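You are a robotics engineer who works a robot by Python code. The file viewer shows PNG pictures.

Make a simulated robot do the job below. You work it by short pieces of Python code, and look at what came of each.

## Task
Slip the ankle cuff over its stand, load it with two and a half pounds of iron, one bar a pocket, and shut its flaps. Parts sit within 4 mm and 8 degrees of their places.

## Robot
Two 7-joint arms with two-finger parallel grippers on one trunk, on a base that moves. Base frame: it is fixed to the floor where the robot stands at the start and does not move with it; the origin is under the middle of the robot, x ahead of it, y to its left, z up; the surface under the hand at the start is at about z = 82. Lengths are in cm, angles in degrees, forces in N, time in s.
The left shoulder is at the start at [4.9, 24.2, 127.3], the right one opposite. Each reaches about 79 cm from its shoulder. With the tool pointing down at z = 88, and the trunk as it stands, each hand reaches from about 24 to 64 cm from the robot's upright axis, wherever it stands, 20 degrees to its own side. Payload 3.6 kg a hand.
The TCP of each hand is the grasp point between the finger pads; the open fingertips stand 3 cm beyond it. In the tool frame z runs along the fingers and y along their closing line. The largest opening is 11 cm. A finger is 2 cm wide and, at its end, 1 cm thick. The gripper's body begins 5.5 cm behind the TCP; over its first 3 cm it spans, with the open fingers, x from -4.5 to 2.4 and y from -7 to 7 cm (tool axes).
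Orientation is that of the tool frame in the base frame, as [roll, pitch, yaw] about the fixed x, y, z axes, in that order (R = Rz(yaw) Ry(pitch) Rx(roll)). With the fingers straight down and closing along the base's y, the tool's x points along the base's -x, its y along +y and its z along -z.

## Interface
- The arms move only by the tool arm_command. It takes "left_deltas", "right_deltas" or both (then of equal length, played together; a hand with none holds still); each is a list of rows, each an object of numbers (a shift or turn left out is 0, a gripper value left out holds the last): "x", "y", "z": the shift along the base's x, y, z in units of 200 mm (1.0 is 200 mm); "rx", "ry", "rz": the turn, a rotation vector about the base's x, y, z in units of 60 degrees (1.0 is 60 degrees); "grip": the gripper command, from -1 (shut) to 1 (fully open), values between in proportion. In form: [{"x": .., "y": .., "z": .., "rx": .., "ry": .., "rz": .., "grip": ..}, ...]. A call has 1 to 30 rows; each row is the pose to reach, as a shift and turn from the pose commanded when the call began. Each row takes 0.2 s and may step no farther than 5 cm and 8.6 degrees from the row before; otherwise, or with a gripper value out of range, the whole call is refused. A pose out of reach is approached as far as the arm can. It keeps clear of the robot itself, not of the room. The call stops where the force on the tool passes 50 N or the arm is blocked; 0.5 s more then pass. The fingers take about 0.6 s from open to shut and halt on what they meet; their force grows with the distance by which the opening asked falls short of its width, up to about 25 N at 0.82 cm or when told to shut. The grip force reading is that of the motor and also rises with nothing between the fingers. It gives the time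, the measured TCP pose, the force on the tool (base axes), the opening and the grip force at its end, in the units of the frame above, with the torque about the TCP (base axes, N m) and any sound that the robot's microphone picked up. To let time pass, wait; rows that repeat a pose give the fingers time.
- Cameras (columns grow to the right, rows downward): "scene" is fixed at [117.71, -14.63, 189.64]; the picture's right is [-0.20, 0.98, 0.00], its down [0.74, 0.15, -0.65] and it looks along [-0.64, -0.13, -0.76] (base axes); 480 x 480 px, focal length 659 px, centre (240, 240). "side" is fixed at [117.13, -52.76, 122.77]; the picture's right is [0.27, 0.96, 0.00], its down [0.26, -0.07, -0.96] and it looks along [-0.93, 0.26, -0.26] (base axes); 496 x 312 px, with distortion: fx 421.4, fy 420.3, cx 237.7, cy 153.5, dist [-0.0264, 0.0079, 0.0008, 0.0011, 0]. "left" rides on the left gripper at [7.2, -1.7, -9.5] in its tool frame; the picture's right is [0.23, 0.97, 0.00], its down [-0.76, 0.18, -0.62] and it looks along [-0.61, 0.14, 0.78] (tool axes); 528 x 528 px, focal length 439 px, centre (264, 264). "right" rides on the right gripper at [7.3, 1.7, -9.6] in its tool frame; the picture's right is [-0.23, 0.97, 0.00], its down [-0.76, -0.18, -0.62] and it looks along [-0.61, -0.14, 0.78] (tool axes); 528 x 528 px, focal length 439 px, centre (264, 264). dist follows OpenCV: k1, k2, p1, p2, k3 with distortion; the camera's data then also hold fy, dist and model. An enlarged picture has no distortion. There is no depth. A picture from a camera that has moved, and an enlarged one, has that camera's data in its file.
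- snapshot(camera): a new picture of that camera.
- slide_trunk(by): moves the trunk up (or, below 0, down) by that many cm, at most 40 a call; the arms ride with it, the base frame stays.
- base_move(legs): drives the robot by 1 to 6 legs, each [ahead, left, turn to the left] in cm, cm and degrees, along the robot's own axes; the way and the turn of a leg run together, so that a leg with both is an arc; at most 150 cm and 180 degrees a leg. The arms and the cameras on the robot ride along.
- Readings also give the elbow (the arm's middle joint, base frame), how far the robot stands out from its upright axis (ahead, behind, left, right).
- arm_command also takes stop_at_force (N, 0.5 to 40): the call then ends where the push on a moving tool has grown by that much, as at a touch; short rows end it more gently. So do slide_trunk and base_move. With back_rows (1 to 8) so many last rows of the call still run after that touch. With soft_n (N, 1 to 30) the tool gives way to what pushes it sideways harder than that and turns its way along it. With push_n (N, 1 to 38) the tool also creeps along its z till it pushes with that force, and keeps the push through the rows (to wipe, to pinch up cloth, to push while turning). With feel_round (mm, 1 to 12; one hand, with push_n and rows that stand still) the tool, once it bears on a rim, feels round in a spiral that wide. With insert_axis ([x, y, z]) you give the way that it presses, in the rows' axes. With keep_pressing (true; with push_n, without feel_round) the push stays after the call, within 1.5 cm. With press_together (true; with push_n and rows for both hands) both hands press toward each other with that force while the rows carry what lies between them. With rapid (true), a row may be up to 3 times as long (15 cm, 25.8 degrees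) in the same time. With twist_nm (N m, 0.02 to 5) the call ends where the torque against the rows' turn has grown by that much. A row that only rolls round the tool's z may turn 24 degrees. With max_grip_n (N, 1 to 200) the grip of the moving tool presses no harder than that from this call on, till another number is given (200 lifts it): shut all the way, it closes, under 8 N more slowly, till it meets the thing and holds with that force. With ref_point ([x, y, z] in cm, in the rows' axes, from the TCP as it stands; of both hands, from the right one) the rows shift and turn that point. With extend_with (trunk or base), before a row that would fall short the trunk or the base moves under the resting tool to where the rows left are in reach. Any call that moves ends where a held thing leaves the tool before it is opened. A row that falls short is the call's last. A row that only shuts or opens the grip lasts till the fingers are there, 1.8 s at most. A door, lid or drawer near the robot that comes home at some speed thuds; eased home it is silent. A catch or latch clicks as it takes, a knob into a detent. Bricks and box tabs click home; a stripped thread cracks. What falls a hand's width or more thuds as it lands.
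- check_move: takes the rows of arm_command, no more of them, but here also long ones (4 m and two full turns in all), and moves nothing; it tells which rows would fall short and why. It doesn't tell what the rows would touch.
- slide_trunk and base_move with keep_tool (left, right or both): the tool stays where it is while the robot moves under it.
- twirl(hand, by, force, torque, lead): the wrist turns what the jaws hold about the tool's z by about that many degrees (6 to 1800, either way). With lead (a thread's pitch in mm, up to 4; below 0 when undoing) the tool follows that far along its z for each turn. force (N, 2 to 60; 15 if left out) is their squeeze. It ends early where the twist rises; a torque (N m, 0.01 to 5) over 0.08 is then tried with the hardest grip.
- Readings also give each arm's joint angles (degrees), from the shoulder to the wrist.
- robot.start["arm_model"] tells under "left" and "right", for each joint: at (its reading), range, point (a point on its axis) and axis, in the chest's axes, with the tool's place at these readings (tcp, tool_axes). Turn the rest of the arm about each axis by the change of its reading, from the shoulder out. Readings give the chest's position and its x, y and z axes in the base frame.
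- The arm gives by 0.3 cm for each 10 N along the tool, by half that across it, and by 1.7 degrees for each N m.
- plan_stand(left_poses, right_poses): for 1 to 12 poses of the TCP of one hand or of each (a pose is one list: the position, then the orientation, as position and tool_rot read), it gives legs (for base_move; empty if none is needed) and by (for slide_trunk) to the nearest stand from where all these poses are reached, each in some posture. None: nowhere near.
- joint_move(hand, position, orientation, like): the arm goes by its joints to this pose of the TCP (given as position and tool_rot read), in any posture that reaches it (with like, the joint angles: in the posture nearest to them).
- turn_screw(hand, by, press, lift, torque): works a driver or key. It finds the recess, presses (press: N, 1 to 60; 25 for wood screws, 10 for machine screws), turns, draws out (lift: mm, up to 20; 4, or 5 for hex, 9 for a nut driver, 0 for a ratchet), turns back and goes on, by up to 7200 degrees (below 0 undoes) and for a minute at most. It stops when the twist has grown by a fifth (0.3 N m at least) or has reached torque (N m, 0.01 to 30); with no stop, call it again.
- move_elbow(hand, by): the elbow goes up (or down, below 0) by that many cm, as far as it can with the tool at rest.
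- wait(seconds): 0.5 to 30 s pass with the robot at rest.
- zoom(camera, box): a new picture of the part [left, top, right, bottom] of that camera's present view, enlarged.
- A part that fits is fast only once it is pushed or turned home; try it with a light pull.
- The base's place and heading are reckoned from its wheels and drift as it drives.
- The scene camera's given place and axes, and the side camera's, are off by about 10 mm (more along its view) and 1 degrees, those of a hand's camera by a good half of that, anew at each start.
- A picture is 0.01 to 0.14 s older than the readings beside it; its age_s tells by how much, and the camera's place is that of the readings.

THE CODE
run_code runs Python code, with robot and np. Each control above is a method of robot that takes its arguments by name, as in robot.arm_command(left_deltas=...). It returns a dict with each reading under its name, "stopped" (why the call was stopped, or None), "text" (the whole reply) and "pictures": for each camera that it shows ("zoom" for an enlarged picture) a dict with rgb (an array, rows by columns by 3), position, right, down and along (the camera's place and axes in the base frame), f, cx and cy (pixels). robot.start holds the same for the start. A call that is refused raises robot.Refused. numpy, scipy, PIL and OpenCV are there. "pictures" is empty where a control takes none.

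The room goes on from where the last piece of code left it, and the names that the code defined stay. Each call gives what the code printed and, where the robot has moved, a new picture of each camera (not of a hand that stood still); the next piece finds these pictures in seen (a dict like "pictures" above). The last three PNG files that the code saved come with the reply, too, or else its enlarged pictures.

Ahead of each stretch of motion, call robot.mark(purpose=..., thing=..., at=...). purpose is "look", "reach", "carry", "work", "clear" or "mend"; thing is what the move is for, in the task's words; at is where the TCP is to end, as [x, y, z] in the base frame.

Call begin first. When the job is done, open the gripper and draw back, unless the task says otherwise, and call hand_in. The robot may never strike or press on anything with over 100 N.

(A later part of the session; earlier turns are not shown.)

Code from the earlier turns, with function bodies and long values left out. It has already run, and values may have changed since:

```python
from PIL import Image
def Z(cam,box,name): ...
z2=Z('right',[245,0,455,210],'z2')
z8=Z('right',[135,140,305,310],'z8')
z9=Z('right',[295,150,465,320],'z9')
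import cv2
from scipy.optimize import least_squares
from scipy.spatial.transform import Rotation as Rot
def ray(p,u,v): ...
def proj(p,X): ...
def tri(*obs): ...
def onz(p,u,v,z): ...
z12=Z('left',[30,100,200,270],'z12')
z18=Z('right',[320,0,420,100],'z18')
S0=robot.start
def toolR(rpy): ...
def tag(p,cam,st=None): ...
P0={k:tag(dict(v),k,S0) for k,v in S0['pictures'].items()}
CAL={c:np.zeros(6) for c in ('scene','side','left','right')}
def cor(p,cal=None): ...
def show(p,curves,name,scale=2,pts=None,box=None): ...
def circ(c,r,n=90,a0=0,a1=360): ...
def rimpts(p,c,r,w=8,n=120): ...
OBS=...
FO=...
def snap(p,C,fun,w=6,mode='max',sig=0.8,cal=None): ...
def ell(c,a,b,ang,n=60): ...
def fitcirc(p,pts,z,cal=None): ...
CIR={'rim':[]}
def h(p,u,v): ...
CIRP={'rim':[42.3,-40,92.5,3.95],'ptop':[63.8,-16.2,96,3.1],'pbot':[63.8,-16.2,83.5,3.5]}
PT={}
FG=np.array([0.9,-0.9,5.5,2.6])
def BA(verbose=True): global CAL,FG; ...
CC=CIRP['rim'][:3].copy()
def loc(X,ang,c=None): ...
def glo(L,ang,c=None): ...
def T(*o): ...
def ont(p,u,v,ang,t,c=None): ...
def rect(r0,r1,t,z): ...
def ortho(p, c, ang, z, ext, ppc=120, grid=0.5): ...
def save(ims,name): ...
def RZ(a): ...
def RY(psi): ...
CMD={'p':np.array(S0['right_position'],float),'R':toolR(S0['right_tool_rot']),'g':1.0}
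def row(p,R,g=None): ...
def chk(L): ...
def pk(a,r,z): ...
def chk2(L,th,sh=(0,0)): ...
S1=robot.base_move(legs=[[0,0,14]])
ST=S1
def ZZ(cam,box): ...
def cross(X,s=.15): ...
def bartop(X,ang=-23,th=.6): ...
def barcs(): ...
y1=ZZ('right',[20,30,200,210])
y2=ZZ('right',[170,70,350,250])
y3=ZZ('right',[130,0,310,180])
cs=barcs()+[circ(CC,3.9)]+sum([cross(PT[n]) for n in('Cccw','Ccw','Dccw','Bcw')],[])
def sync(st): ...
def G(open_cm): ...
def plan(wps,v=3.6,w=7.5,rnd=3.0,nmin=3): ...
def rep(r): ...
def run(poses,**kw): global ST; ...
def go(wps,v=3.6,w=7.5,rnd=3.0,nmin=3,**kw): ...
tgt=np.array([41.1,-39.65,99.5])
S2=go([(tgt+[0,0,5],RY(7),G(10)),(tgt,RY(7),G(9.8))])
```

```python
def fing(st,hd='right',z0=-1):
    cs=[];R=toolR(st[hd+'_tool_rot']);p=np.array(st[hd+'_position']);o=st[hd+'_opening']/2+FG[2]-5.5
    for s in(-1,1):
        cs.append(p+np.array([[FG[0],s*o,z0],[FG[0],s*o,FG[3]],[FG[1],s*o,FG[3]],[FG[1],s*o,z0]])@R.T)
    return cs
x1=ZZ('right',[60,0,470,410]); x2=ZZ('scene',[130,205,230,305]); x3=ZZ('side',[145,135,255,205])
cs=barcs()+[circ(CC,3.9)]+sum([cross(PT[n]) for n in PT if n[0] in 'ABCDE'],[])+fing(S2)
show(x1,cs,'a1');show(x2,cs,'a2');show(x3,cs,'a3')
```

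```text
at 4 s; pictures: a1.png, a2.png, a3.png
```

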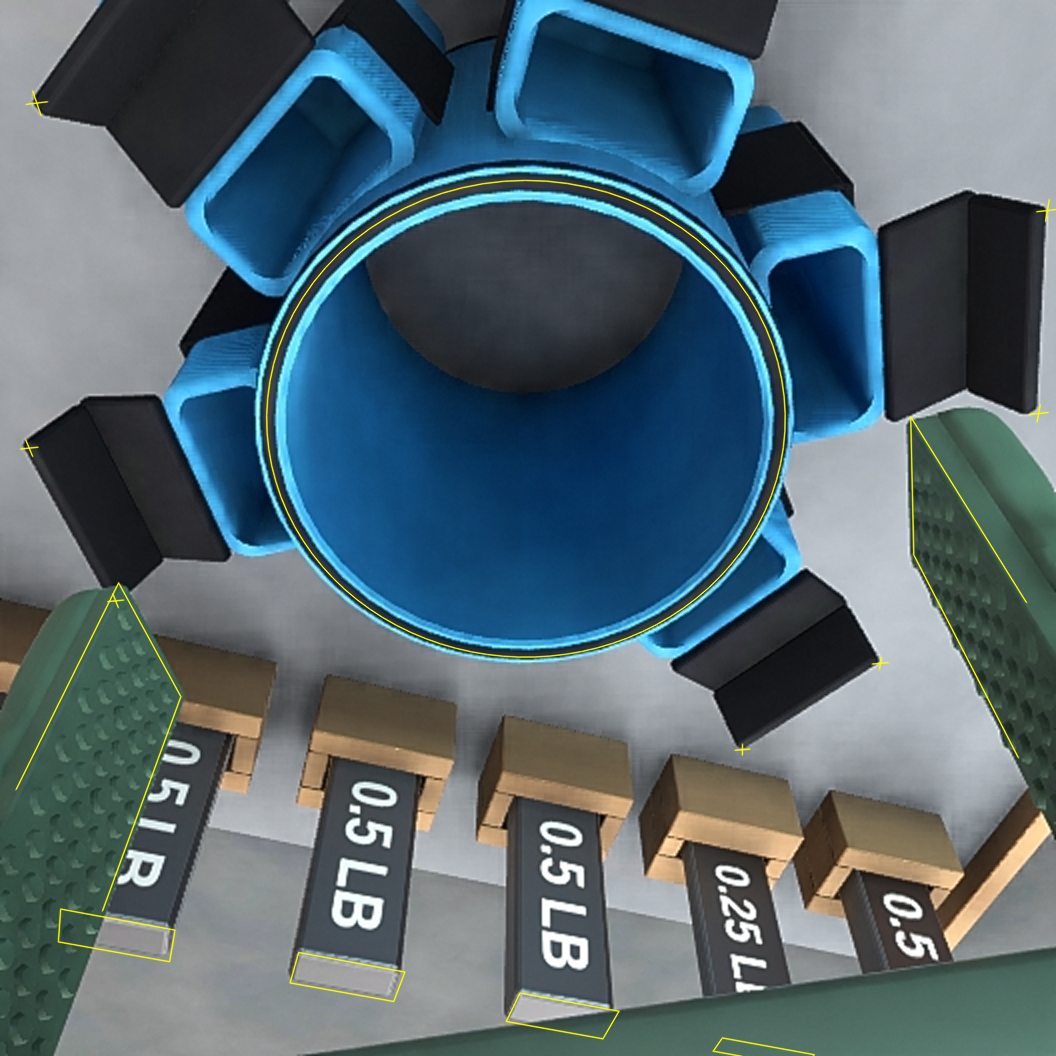

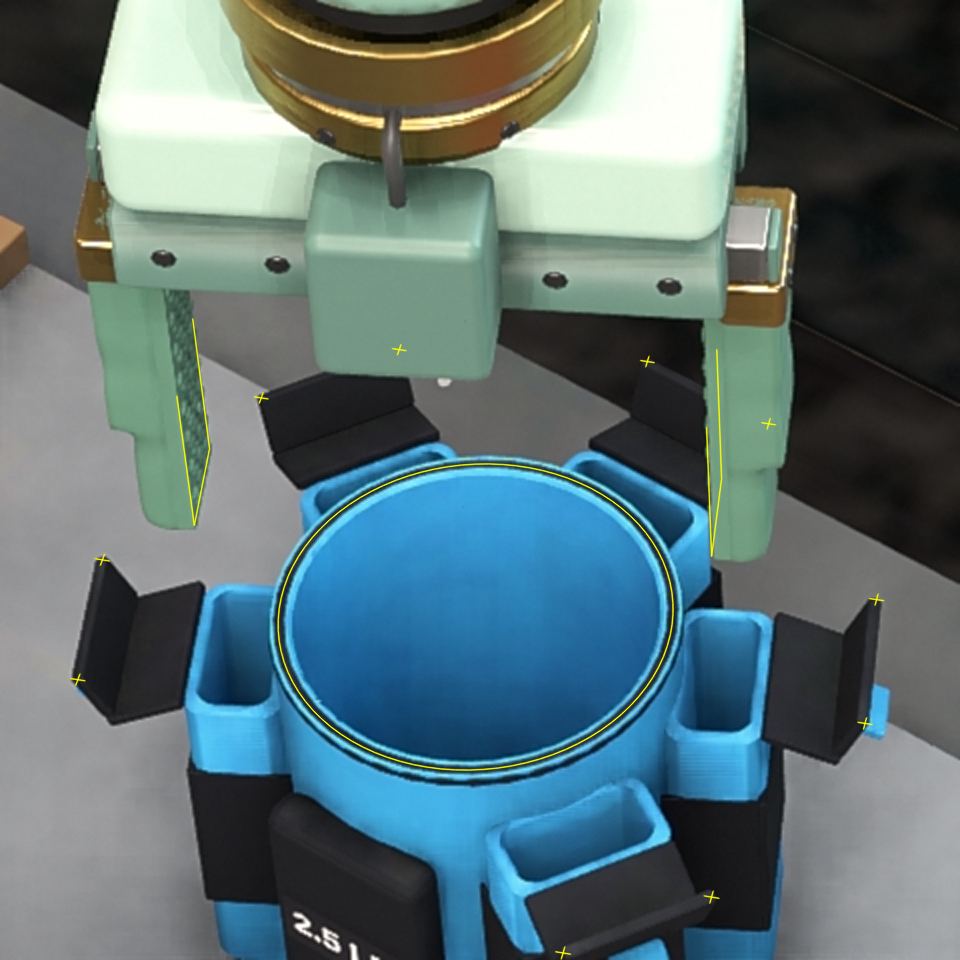

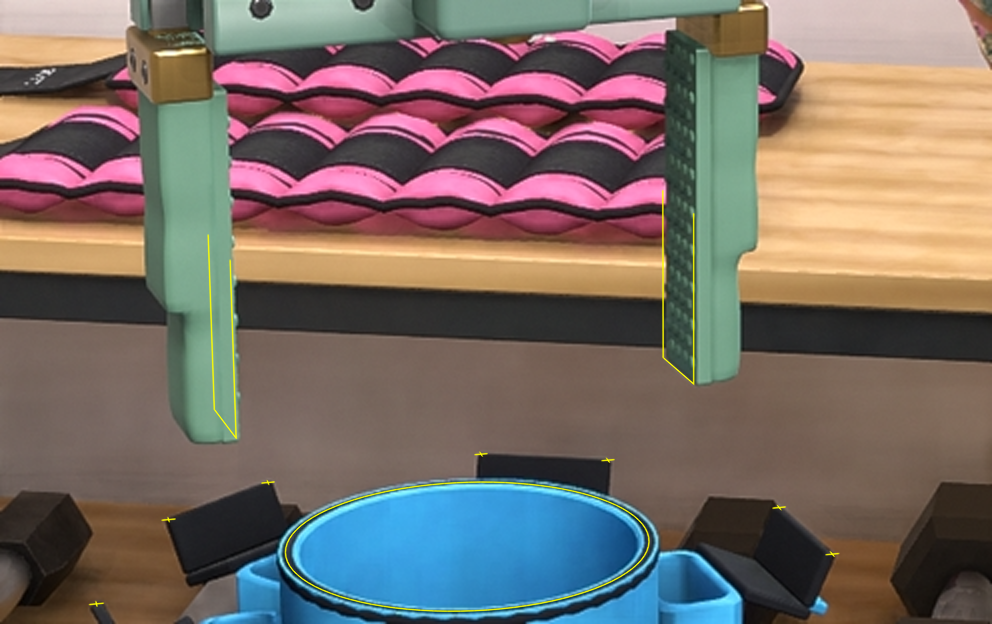

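```python
for p in (z2,z8,z9,z18,z12,P0['left'],P0['right']): p['old']=True
CAL['odo']=np.zeros(6)
def cor(p,cal=None):
    cal=cal or CAL; c=cal[p['cam']]
    B=np.array([p['right'],p['down'],p['along']],float).T
    U,_,Vt=np.linalg.svd(B);B=U@Vt
    q=dict(p); pos=np.array(p['position'])+B@c[:3]
    B2=B@Rot.from_rotvec(np.radians(c[3:])).as_matrix()
    if p.get('old'):
        o=cal['odo'];Rz=RZ(o[5]);pos=Rz@pos+[o[0],o[1],0];B2=Rz@B2
    q['position']=pos;q['right'],q['down'],q['along']=B2.T
    return q
def BA(verbose=True):
    global CAL,FG
    names=list(OBS); cn=list(CIR); cams=list(CAL)
    for n in names:
        if n not in PT: PT[n]=tri(*[(cor(o[0]),o[1],o[2]) for o in OBS[n]])[0]
    x0=np.concatenate([CAL[c] for c in cams]+[FG]+[PT[n] for n in names]+[CIRP[n] for n in cn])
    def un(x):
        cal={c:x[6*i:6*i+6] for i,c in enumerate(cams)};k=6*len(cams);fg=x[k:k+4];k+=4
        pt={n:x[k+3*i:k+3*i+3] for i,n in enumerate(names)};k+=3*len(names)
        ci={n:x[k+4*i:k+4*i+4] for i,n in enumerate(cn)}
        return cal,fg,pt,ci
    def res(x,dbg=False):
        cal,fg,pt,ci=un(x);r=[];cache={}
        def C(p):
            if id(p) not in cache: cache[id(p)]=cor(p,cal)
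            return cache[id(p)]
        for c in cams:
            s=1 if c in('scene','side') else .55
            r+=list(cal[c]/(np.array([.7,.7,1.2,.7,.7,.7])*s))
        r+=list((fg-[.95,-.95,5.5,2.9])/[.15,.15,.15,.4]); r.append((fg[0]+fg[1])/.05)
        for n in names:
            for o in OBS[n]:
                e=(proj(C(o[0]),pt[n])[0]-o[1:3])/(o[3] if len(o)>3 else 1.3); r+=list(e)
                if dbg and np.abs(e).max()>2: print(n,o[0]['cam'],e)
        for p,hd,st,sy,sx,u,v,sg in FO:
            X=np.array(st[hd+'_position'])+toolR(st[hd+'_tool_rot'])@np.array([fg[0] if sx>0 else fg[1],sy*(fg[2]-5.5+st[hd+'_opening']/2),fg[3]])
            if st is S0: o=cal['odo'];X=RZ(o[5])@X+[o[0],o[1],0]
            e=(proj(C(p),X)[0]-[u,v])/sg; r+=list(e)
            if dbg and np.abs(e).max()>2: print('finger',p['cam'],hd,sy,sx,e)
        for n in cn:
            c=ci[n]
            for p,pts in CIR[n]:
                q=C(p); uv=proj(q,circ(c,c[3],181)); d=uv[1:]-uv[:-1]; mid=(uv[1:]+uv[:-1])/2
                j=np.argmin(((pts[:,None]-mid[None])**2).sum(2),1); dd=d[j]/np.linalg.norm(d[j],axis=1)[:,None]
                e=(pts-mid[j]); e=e[:,0]*dd[:,1]-e[:,1]*dd[:,0]
                r+=list(e/(1.0*max(1,np.sqrt(len(pts)/12))))
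                if dbg: print(n,p['cam'],'rms',np.sqrt((e**2).mean()).round(2),end='; ')
        r+=list((ci['ptop'][:2]-ci['pbot'][:2])/.03)+list((ci['ptop'][:3]-pt['dot']+[0,0,.05])/.05)
        bs=np.array([pt['b%d'%i] for i in range(1,8)]); r+=list((bs[:,2]-bs[:,2].mean())/.04)
        return np.array(r)
    s=least_squares(res,x0,loss='soft_l1',f_scale=1.5)
    cal,fg,pt,ci=un(s.x); CAL.update(cal); FG=fg; PT.update(pt); CIRP.update(ci)
    sd=np.sqrt(np.diag(np.linalg.inv(s.jac.T@s.jac))); c2,f2,p2,i2=un(sd)
    if verbose:
        res(s.x,True); print('\ncost',s.cost,len(s.fun))
        for c in cams: print(c,CAL[c],c2[c])
        print('fg',FG,f2)
        for n in names:
            if n[0] not in 'ABCDE': print(n,PT[n],p2[n])
        for n in cn: print(n,CIRP[n],i2[n])
def rimfit(p,c,w=5,a0=0,a1=355,r=3.9):
    x=[c[0],c[1],r]
    for it in range(3):
        pts=snap(p,circ([x[0],x[1],c[2]],x[2],72,a0,a1),lambda a:-a[...,1],w=w if it==0 else 4,sig=max(.8,p['f']/np.linalg.norm(np.array(p['position'])-c)*.04))
        x,sd=fitcirc(p,pts,c[2])
    X=np.array([onz(cor(p),u,v,c[2]) for u,v in pts]);e=np.abs(np.hypot(X[:,0]-x[0],X[:,1]-x[1])-x[2])
    return x,sd,pts[e<0.07]
for n,o in dict(b2=h(y1,146,552),b3=h(y1,505,687),b4=h(y1,840,815),b5=h(y2,275,699),b6=h(y2,570,811),b7=h(y2,847,918)).items(): OBS[n].append(o)
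OBS['b4'].append(h(x1,346,975))
for p in(x1,y3):
    x,sd,pts=rimfit(p,CC);print(x,sd,len(pts));CIR['rim'].append((p,pts))
FO+=[(x2,'right',S2,-1,-1,97.5,263.5,1.5),(x2,'right',S2,-1,1,105,225,2),(x2,'right',S2,1,-1,356,279,1.5),(x3,'right',S2,-1,-1,118,220,1.5),(x3,'right',S2,1,-1,347.5,192,1.5),(x3,'right',S2,1,1,332,179,1.5)]
BA(); CC=CIRP['rim'][:3].copy(); SC=CIRP['ptop'][:2].copy()
```

```text
[ 41.04 -39.57   3.86] 0.01051301213549834 72
[ 41.08 -39.7    3.88] 0.008304393618841714 37
Ccw scene [2.8  0.01]
rim scene rms 0.26; rim right rms 0.79; rim side rms 0.46; rim right rms 0.8; rim right rms 0.52; ptop scene rms 0.72; ptop side rms 0.57; ptop left rms 1.22; pbot scene rms 0.77; pbot side rms 0.18; pbot left rms 0.41; 
cost 51.38914156126968 573
scene [-0.58 -1.5  -0.33  0.65  1.28  0.3 ] [0.26 0.34 0.25 0.14 0.13 0.09]
side [ 0.22  0.31  1.35  0.34  0.06 -0.22] [0.2  0.31 0.11 0.12 0.14 0.06]
left [-0.08 -0.48 -1.54  0.17  0.49  0.47] [0.06 0.19 0.24 0.17 0.13 0.2 ]
right [ 0.01 -0.48 -0.26  0.15  0.48  0.4 ] [0.03 0.18 0.23 0.06 0.08 0.08]
odo [ 0.04 -0.04  0.    0.    0.   -0.14] [0.06 0.07 0.66 0.39 0.39 0.08]
fg [ 0.96 -0.99  5.57  2.88] [0.03 0.03 0.02 0.29]
b1 [ 48.5  -60.28  92.16] [0.07 0.05 0.29]
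b2 [ 50.61 -55.32  92.19] [0.06 0.04 0.29]
b3 [ 52.71 -50.37  92.19] [0.06 0.04 0.29]
b4 [ 54.83 -45.41  92.19] [0.05 0.04 0.29]
b5 [ 56.94 -40.45  92.21] [0.05 0.04 0.29]
b6 [ 59.07 -35.48  92.22] [0.05 0.05 0.29]
b7 [ 61.23 -30.54  92.22] [0.06 0.05 0.29]
dot [ 60.45 -14.61  95.13] [0.08 0.05 0.29]
rim [ 41.06 -39.58  93.38   3.89] [0.04 0.02 0.29 0.01]
ptop [ 60.46 -14.61  95.08   3.16] [0.07 0.04 0.29 0.01]
pbot [ 60.48 -14.63  83.57   3.51] [0.08 0.05 0.29 0.03]
at 4 s; pictures: none, as the robot has not moved
```

```python
sync(S2)
gp=np.array([41.06,-39.58,95.08])
r=go([(gp,RY(7),G(9.4))],v=1.6)
S3=run([(gp,RY(7),-1.0)],max_grip_n=15)
```

```text
t 5.5 stopped None | pos [41.14, -39.62, 95.14] rot [179.6, 0.5, -172.8] | F [0.4, -0.3, 0.2] T [0.01, -0.01, -0.03] | open 9.39 0.1 | cmd [ 41.06 -39.58  95.08]
    ["right joints allow a turn about the tool's z of: [120.0, -220.0]"]
t 6.7 stopped None | pos [41.12, -39.5, 95.22] rot [179.9, 0.5, -172.8] | F [0.1, 0.0, 1.9] T [0.0, -0.01, 0.01] | open 7.85 14.5 | cmd [ 41.06 -39.58  95.08]
    ["right joints allow a turn about the tool's z of: [120.0, -220.0]"]
at 7 s; pictures: scene, right, side
```

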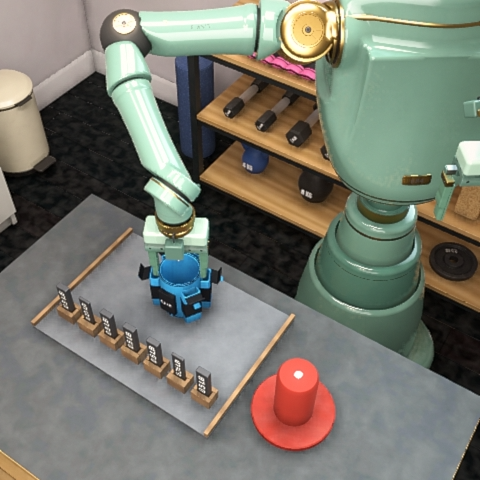

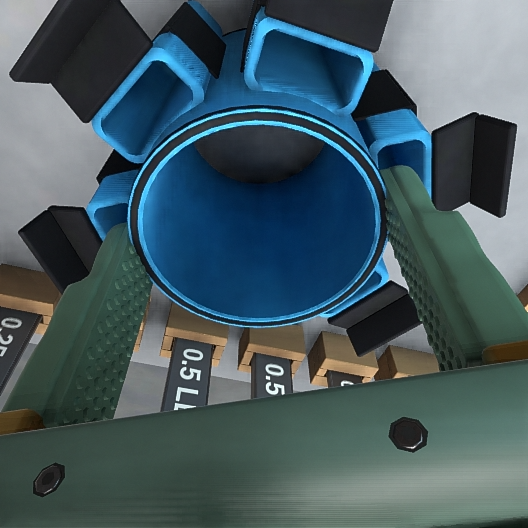

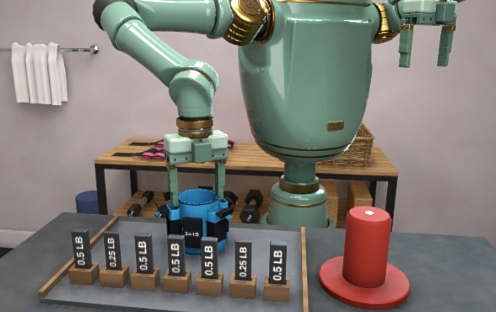

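```python
robot.mark(purpose='carry',thing='ankle cuff',at=[60.46,-14.62,95.7])
S4=go([([41.06,-39.58,104.5],RY(7),-1,5),([49.5,-28.7,110],RY(7),-1,5),([60.46,-14.62,108.6],RY(7),-1)],v=3.2)
print(S4['right_joint angles'],S4['chest position'],S4['robot x, y, heading'])
```

```text
t 10.1 stopped None | pos [60.46, -14.59, 108.72] rot [179.9, 0.3, -172.9] | F [-0.2, 0.0, -1.1] T [0.0, -0.01, 0.01] | open 7.85 14.9 | cmd [ 60.46 -14.62 108.6 ]
    ["right joints allow a turn about the tool's z of: [90.0, -270.0]"]
[76.8, 38.2, -59.0, 77.7, 120.7, -133.5, 89.0] [2.94, 0.71, 127.38] [0.08, 0.06, 13.8]
at 10 s; pictures: scene, right, side
```

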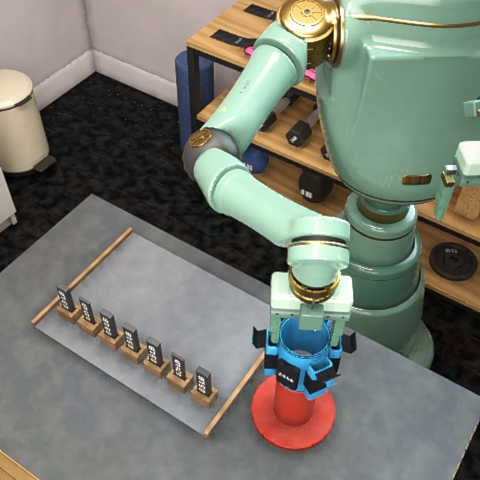

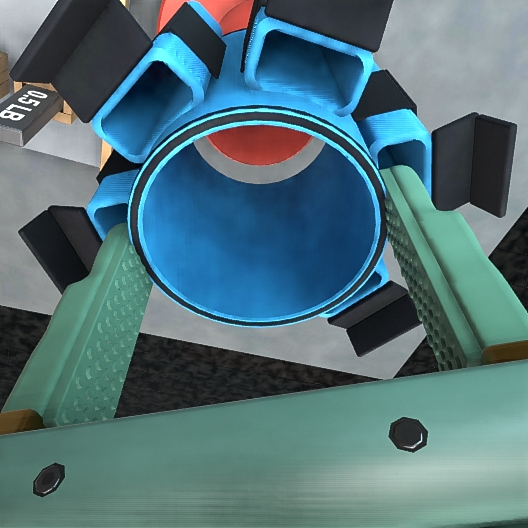

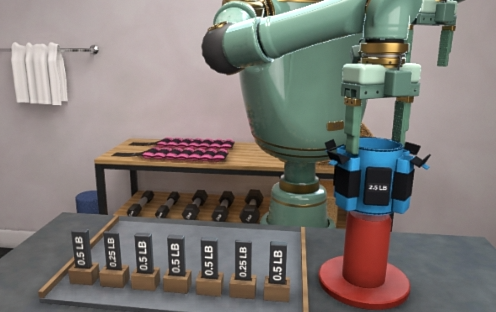

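```python
def held(X,sa,sb):
    Ra,Rb=toolR(sa['right_tool_rot']),toolR(sb['right_tool_rot'])
    return (np.array(X)-sa['right_position'])@Ra@Rb.T+sb['right_position']
w1=ZZ('right',[170,60,350,240]);w2=ZZ('side',[290,130,450,250]);w3=ZZ('scene',[245,300,365,420])
cs=[held(circ(CC,3.89),S3,S4),held(circ(CC-[0,0,10.2],3.65),S3,S4),held(circ(CC-[0,0,10.2],4.1),S3,S4),circ(CIRP['ptop'],3.16),circ(CIRP['ptop'][:3]-[0,0,.6],3.5)]
show(w1,cs,'a1');show(w2,cs,'a2');show(w3,cs,'a3')
print(held(CC,S3,S4),held(CC-[0,0,10.2],S3,S4))
```

```text
[ 60.39 -14.67 106.88] [ 60.35 -14.68  96.68]
at 10 s; pictures: a1.png, a2.png, a3.png
```

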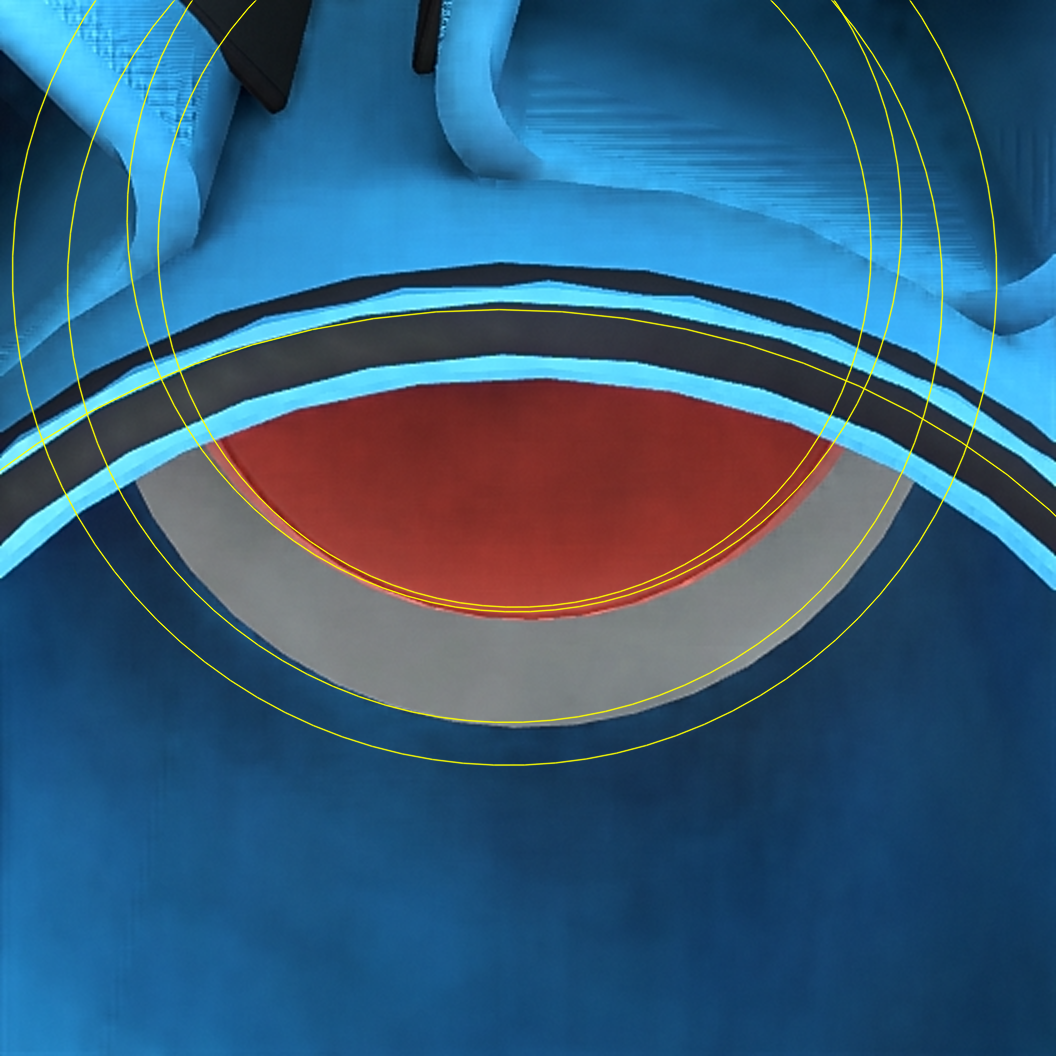

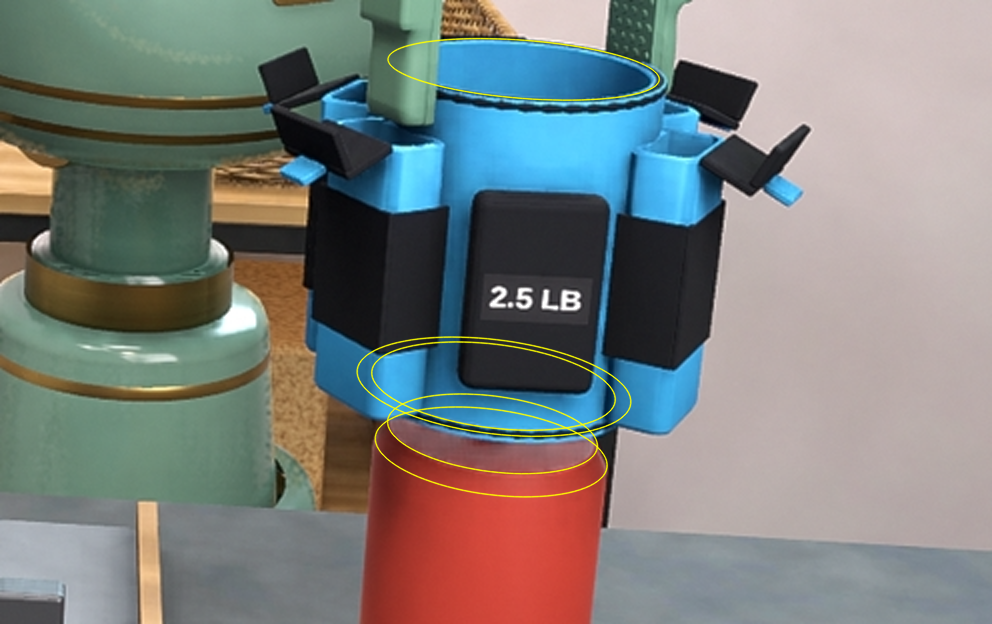

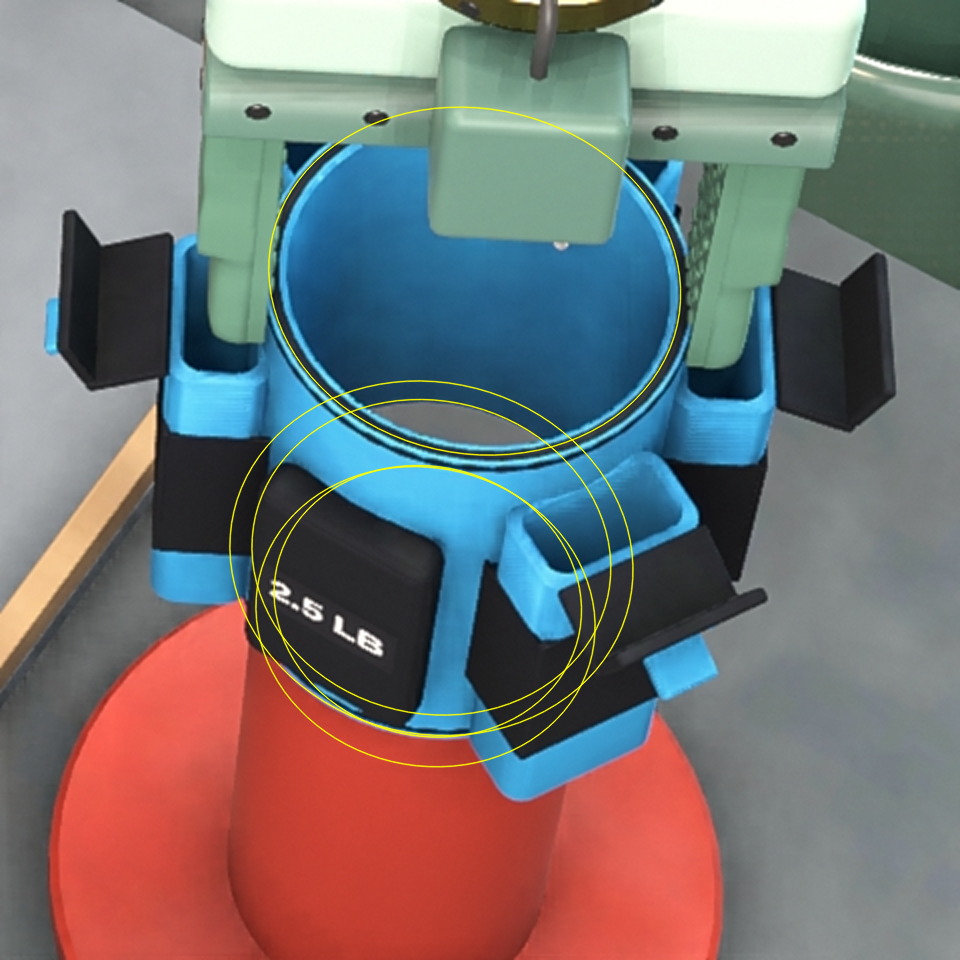

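```python
d=np.array([0.04,0.02,0])
p0=CMD['p']+d
zs=list(np.arange(108.0,96.4,-0.5))+[96.1,95.8,95.55,95.35,95.2]
S5=run([(np.array([p0[0],p0[1],z]),CMD['R'],-1.0) for z in zs],stop_at_force=6)
```

```text
t 16.4 stopped stopped in row 29 (right hand): the force on the tool changed by as much as was asked; the commanded pose now lies on the row's line, as far along as the tool got | pos [60.73, -14.53, 95.58] rot [179.9, 0.3, -172.8] | F [-0.9, 0.5, -1.5] T [0.0, 0.0, 0.01] | open 7.85 14.5 | cmd [ 60.73 -14.53  95.58]
    ["right joints allow a turn about the tool's z of: [100.0, -240.0]", "stopped in row 29 (right hand): the force on the tool changed by as much as was asked; the commanded pose now lies on the row's line, as far along as the tool got"]
at 16 s; pictures: scene, right, side
```

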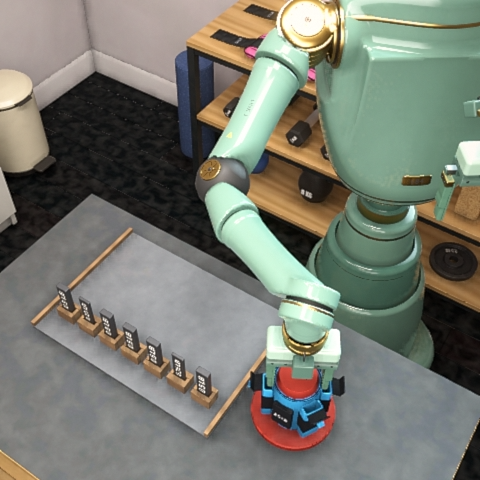

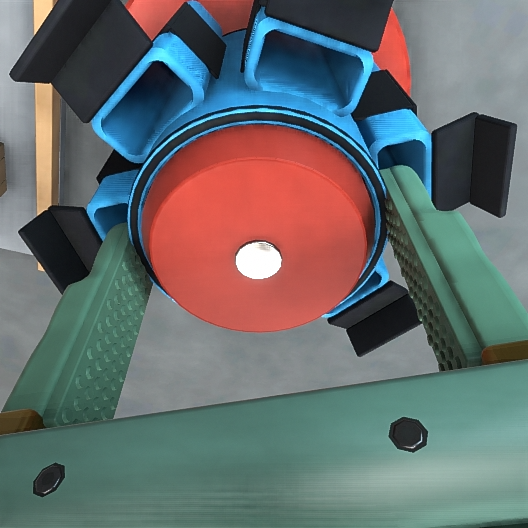

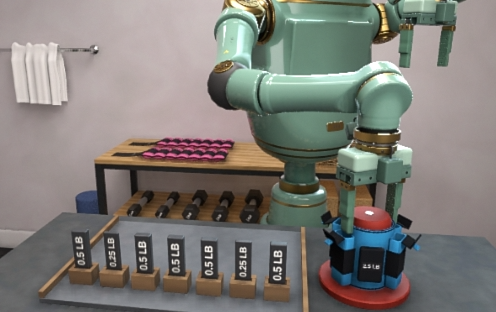

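```python
v1=ZZ('right',[60,0,470,410]);v2=ZZ('side',[300,195,440,312]);v3=ZZ('scene',[240,345,350,455])
cs=[held(circ(CC,3.89),S3,S5),circ(CIRP['ptop'],3.16),circ(CIRP['pbot'],4.1)]+cross(PT['dot'])+fing(S5)
show(v1,cs,'a1');show(v2,cs,'a2');show(v3,cs,'a3')
print(S5['text'])
```

```text
clock: 16.4
left_position: [40.14, 9.06, 120.1]
left_tool_rot: [180.0, 0.0, -166.2]
left_contact_force: [-1.2, 0.0, -0.3]
left_torque: [0.01, 0.02, 0.02]
left_opening: 11.02
left_gripper_force: 0.0
left_joint angles: [115.6, 11.1, -93.4, 93.1, 145.7, -109.1, 116.4]
left_elbow: [26.32, 34.7, 138.05]
right_position: [60.73, -14.53, 95.58]
right_tool_rot: [179.9, 0.3, -172.8]
right_contact_force: [-0.9, 0.5, -1.5]
right_torque: [0.0, 0.0, 0.01]
right_opening: 7.85
right_gripper_force: 14.5
right_joint angles: [61.5, 34.1, -54.3, 71.7, 98.1, -116.0, 72.9]
right_elbow: [37.26, -31.75, 113.82]
right joints allow a turn about the tool's z of: [100.0, -240.0]
trunk travel left (down, up): [-38.7, 37.6]
robot x, y, heading: [0.08, 0.06, 13.9]
stands out: [61.0, 29.3, 32.8, 47.5]
chest position: [2.82, 0.81, 127.34]
chest axes: [[0.9681, 0.2369, -0.0814], [-0.2377, 0.9713, 0.0001], [0.0791, 0.0192, 0.9967]]
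stopped in row 29 (right hand): the force on the tool changed by as much as was asked; the commanded pose now lies on the row's line, as far along as the tool got
at 16 s; pictures: a1.png, a2.png, a3.png
```

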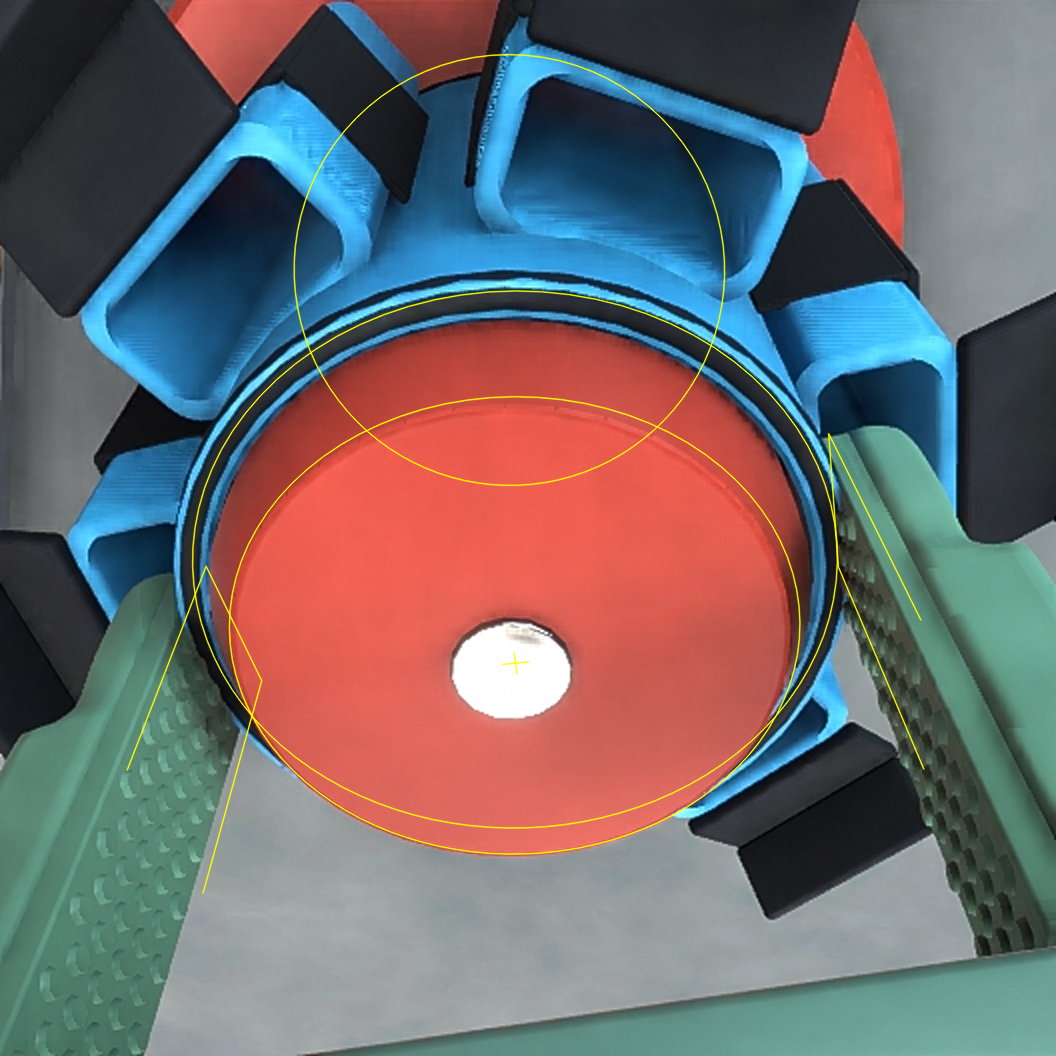

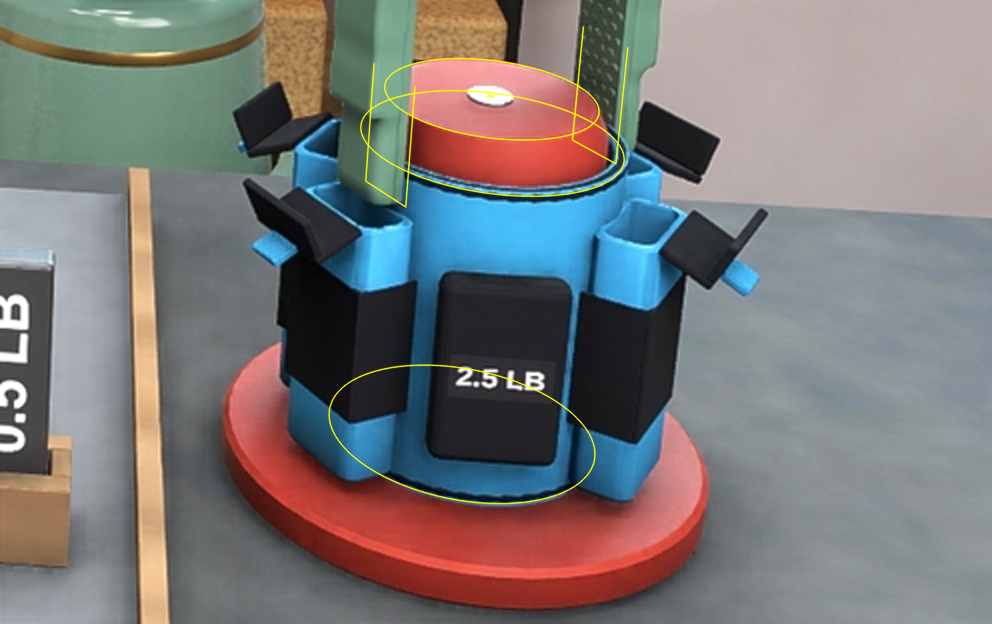

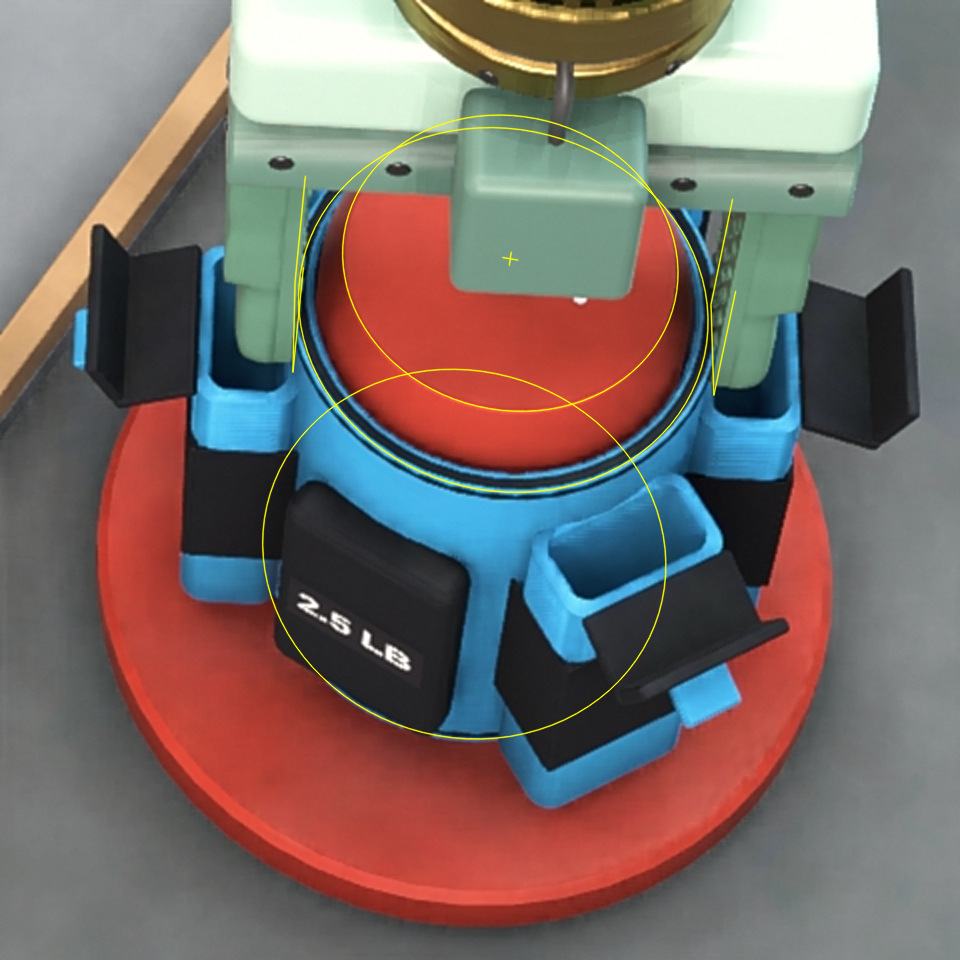

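```python
def crop(p,box,scale,gam=.5):
    im=p['rgb'][box[1]:box[3],box[0]:box[2]]
    im=cv2.resize(im,None,fx=scale,fy=scale,interpolation=cv2.INTER_CUBIC)
    return (255*(im/255.)**gam).astype(np.uint8)
q=cor(x1)
def ladder(p,box,scale,ang,corners,c):
    im=crop(p,box,scale,.7).copy()
    for (rr,tt) in corners:
        for z in np.arange(-1.5,-10.6,-1):
            u,v=(proj(cor(p),glo([rr,tt,z],ang,c))[0]-box[:2])*scale
            cv2.circle(im,(int(u),int(v)),2,(255,255,0),-1)
            if z in(-7.5,-9.5): cv2.putText(im,'%.1f'%z,(int(u)+4,int(v)),0,.4,(255,255,255),1)
    return im
Image.fromarray(ladder(x1,[240,0,390,110],6,157,[(4.1,-1.39),(5.48,-1.39)],CC)).save('a1.png')
Image.fromarray(ladder(x1,[85,10,225,150],6,217,[(4.1,-1.39),(5.48,-1.39)],CC)).save('a2.png')
```

```text
at 16 s; pictures: a1.png, a2.png
```

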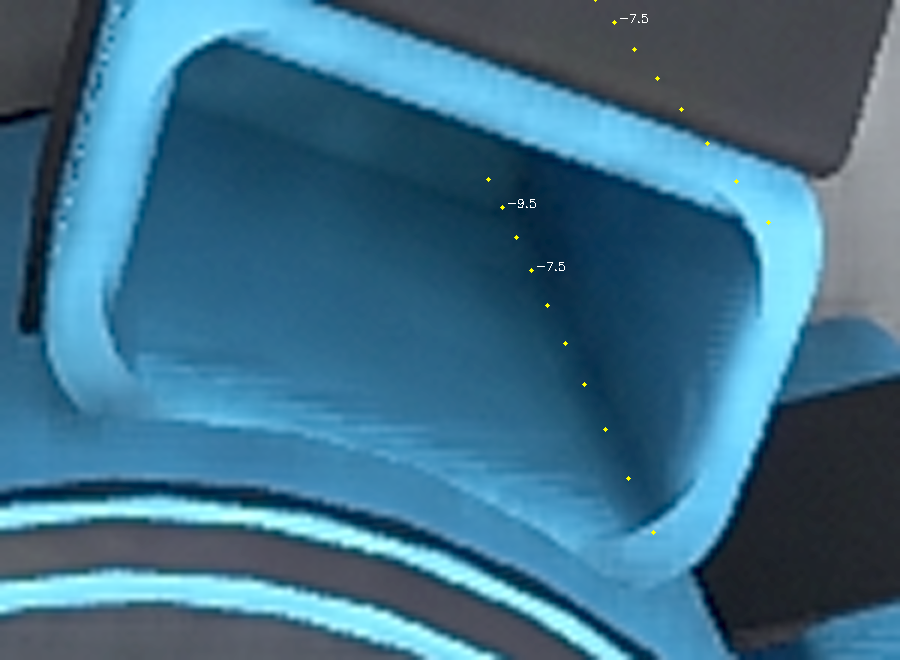

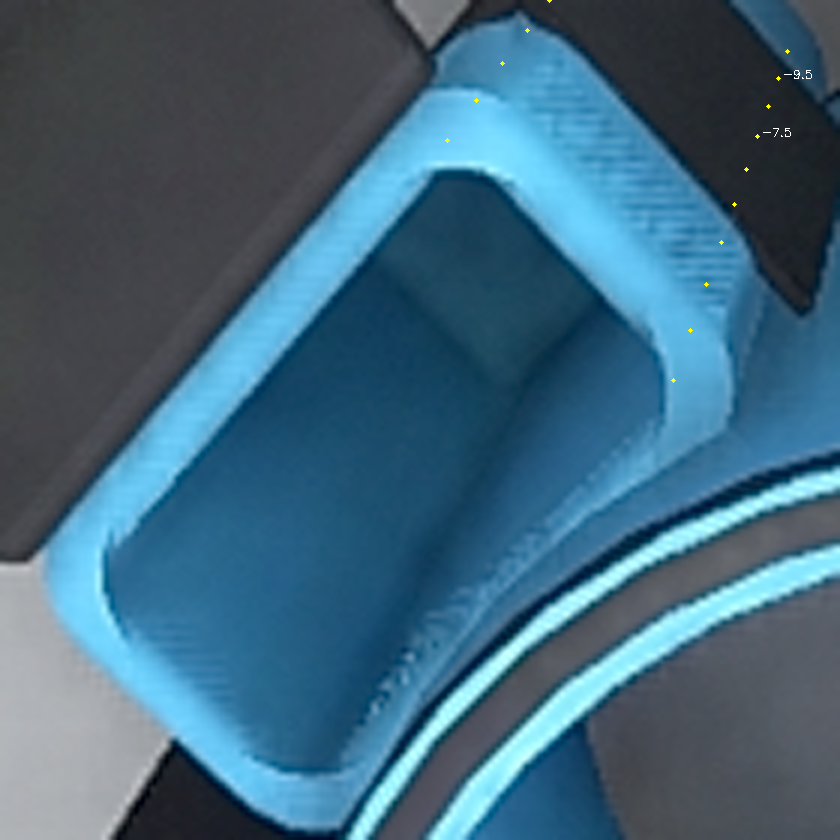

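```python
def U(a): return np.array([np.cos(np.radians(a)),np.sin(np.radians(a)),0.])
OFF=0.4; DEP=0.98
def barpose(n,side): return PT[n]+U(157)*OFF*side+[0,0,FG[3]-DEP]
here=CMD['p'].copy()
robot.mark(purpose='clear',thing='ankle cuff',at=[60.6,-14.6,101])
r=run([(here,CMD['R'],G(9.3))],max_grip_n=200)
b=barpose('b7',+1)
robot.mark(purpose='reach',thing='0.5 lb iron bar',at=list(map(float,b)))
S6=go([(here+[-.1,-.05,6.5],RY(7),G(9.3),2.0),(b+[0,0,7.5],RY(-23),G(4.4),4),(b+[0,0,2.3],RY(-23),G(4.2))],v=3.2)
```

```text
t 17.0 stopped None | pos [60.45, -14.53, 95.57] rot [179.9, 0.3, -172.8] | F [-0.1, 0.4, -0.4] T [-0.02, 0.0, -0.06] | open 9.37 0.1 | cmd [ 60.73 -14.53  95.58]
    ["right joints allow a turn about the tool's z of: [100.0, -240.0]"]
t 19.4 stopped None | pos [60.58, -30.51, 96.49] rot [179.9, -0.3, 157.4] | F [-0.2, 0.5, -0.2] T [0.0, -0.02, 0.02] | open 4.31 0.1 | cmd [ 60.86 -30.39  96.42]
    ["right joints allow a turn about the tool's z of: [90.0, -260.0]"]
at 19 s; pictures: scene, right, side
```

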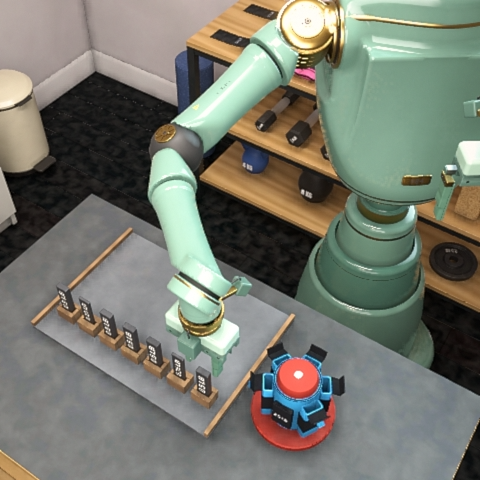

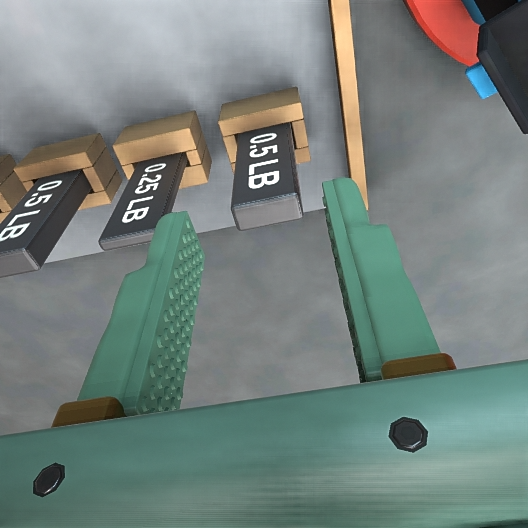

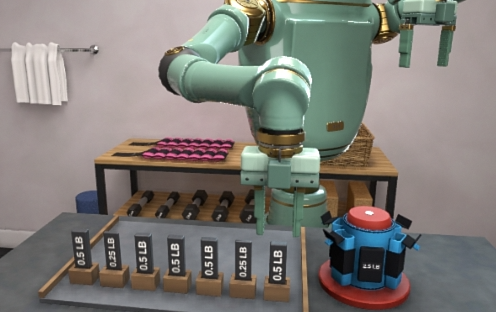

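```python
u1=ZZ('scene',[245,335,350,440]);u2=ZZ('side',[315,200,430,272]);u3=ZZ('right',[170,80,380,290])
def flapcs(th=0):
    # flap outline in the pocket's (r,z) plane, th = angle turned toward shut
    H=np.array([5.82,-1.5]);P=np.array([[5.82,-1.42],[7.23,-1.88],[7.82,-0.79]]);a=np.radians(th)
    P=(P-H)@np.array([[np.cos(a),np.sin(a)],[-np.sin(a),np.cos(a)]])+H
    return np.array([[r,-1.55,z] for r,z in P]+[[r,1.55,z] for r,z in P[::-1]])
def cuffcs(c,phi,flaps=True):
    cs=[circ(c,3.89)]
    for k in range(1,6):
        cs.append(glo(rect(4.07,5.48,1.39,-1.5),phi+60*k,c))
        if flaps: cs.append(glo(flapcs(),phi+60*k,c))
    return cs
C2=np.array([60.5,-14.6,93.8]);PH2=-23.0
x,sd,pts=rimfit(u1,C2,a0=-110,a1=110);print(x,sd,len(pts))
x,sd,pts=rimfit(u2,C2,a0=-130,a1=60,w=3);print(x,sd,len(pts))
show(u1,cuffcs(C2,PH2),'a1');show(u2,cuffcs(C2,PH2),'a2');show(u3,barcs()+fing(S6),'a3')
```

```text
[ 60.52 -14.61   3.88] 0.005094635132972272 72
[ 60.44 -14.55   3.87] 0.00858644577752439 37
at 19 s; pictures: a1.png, a2.png, a3.png
```

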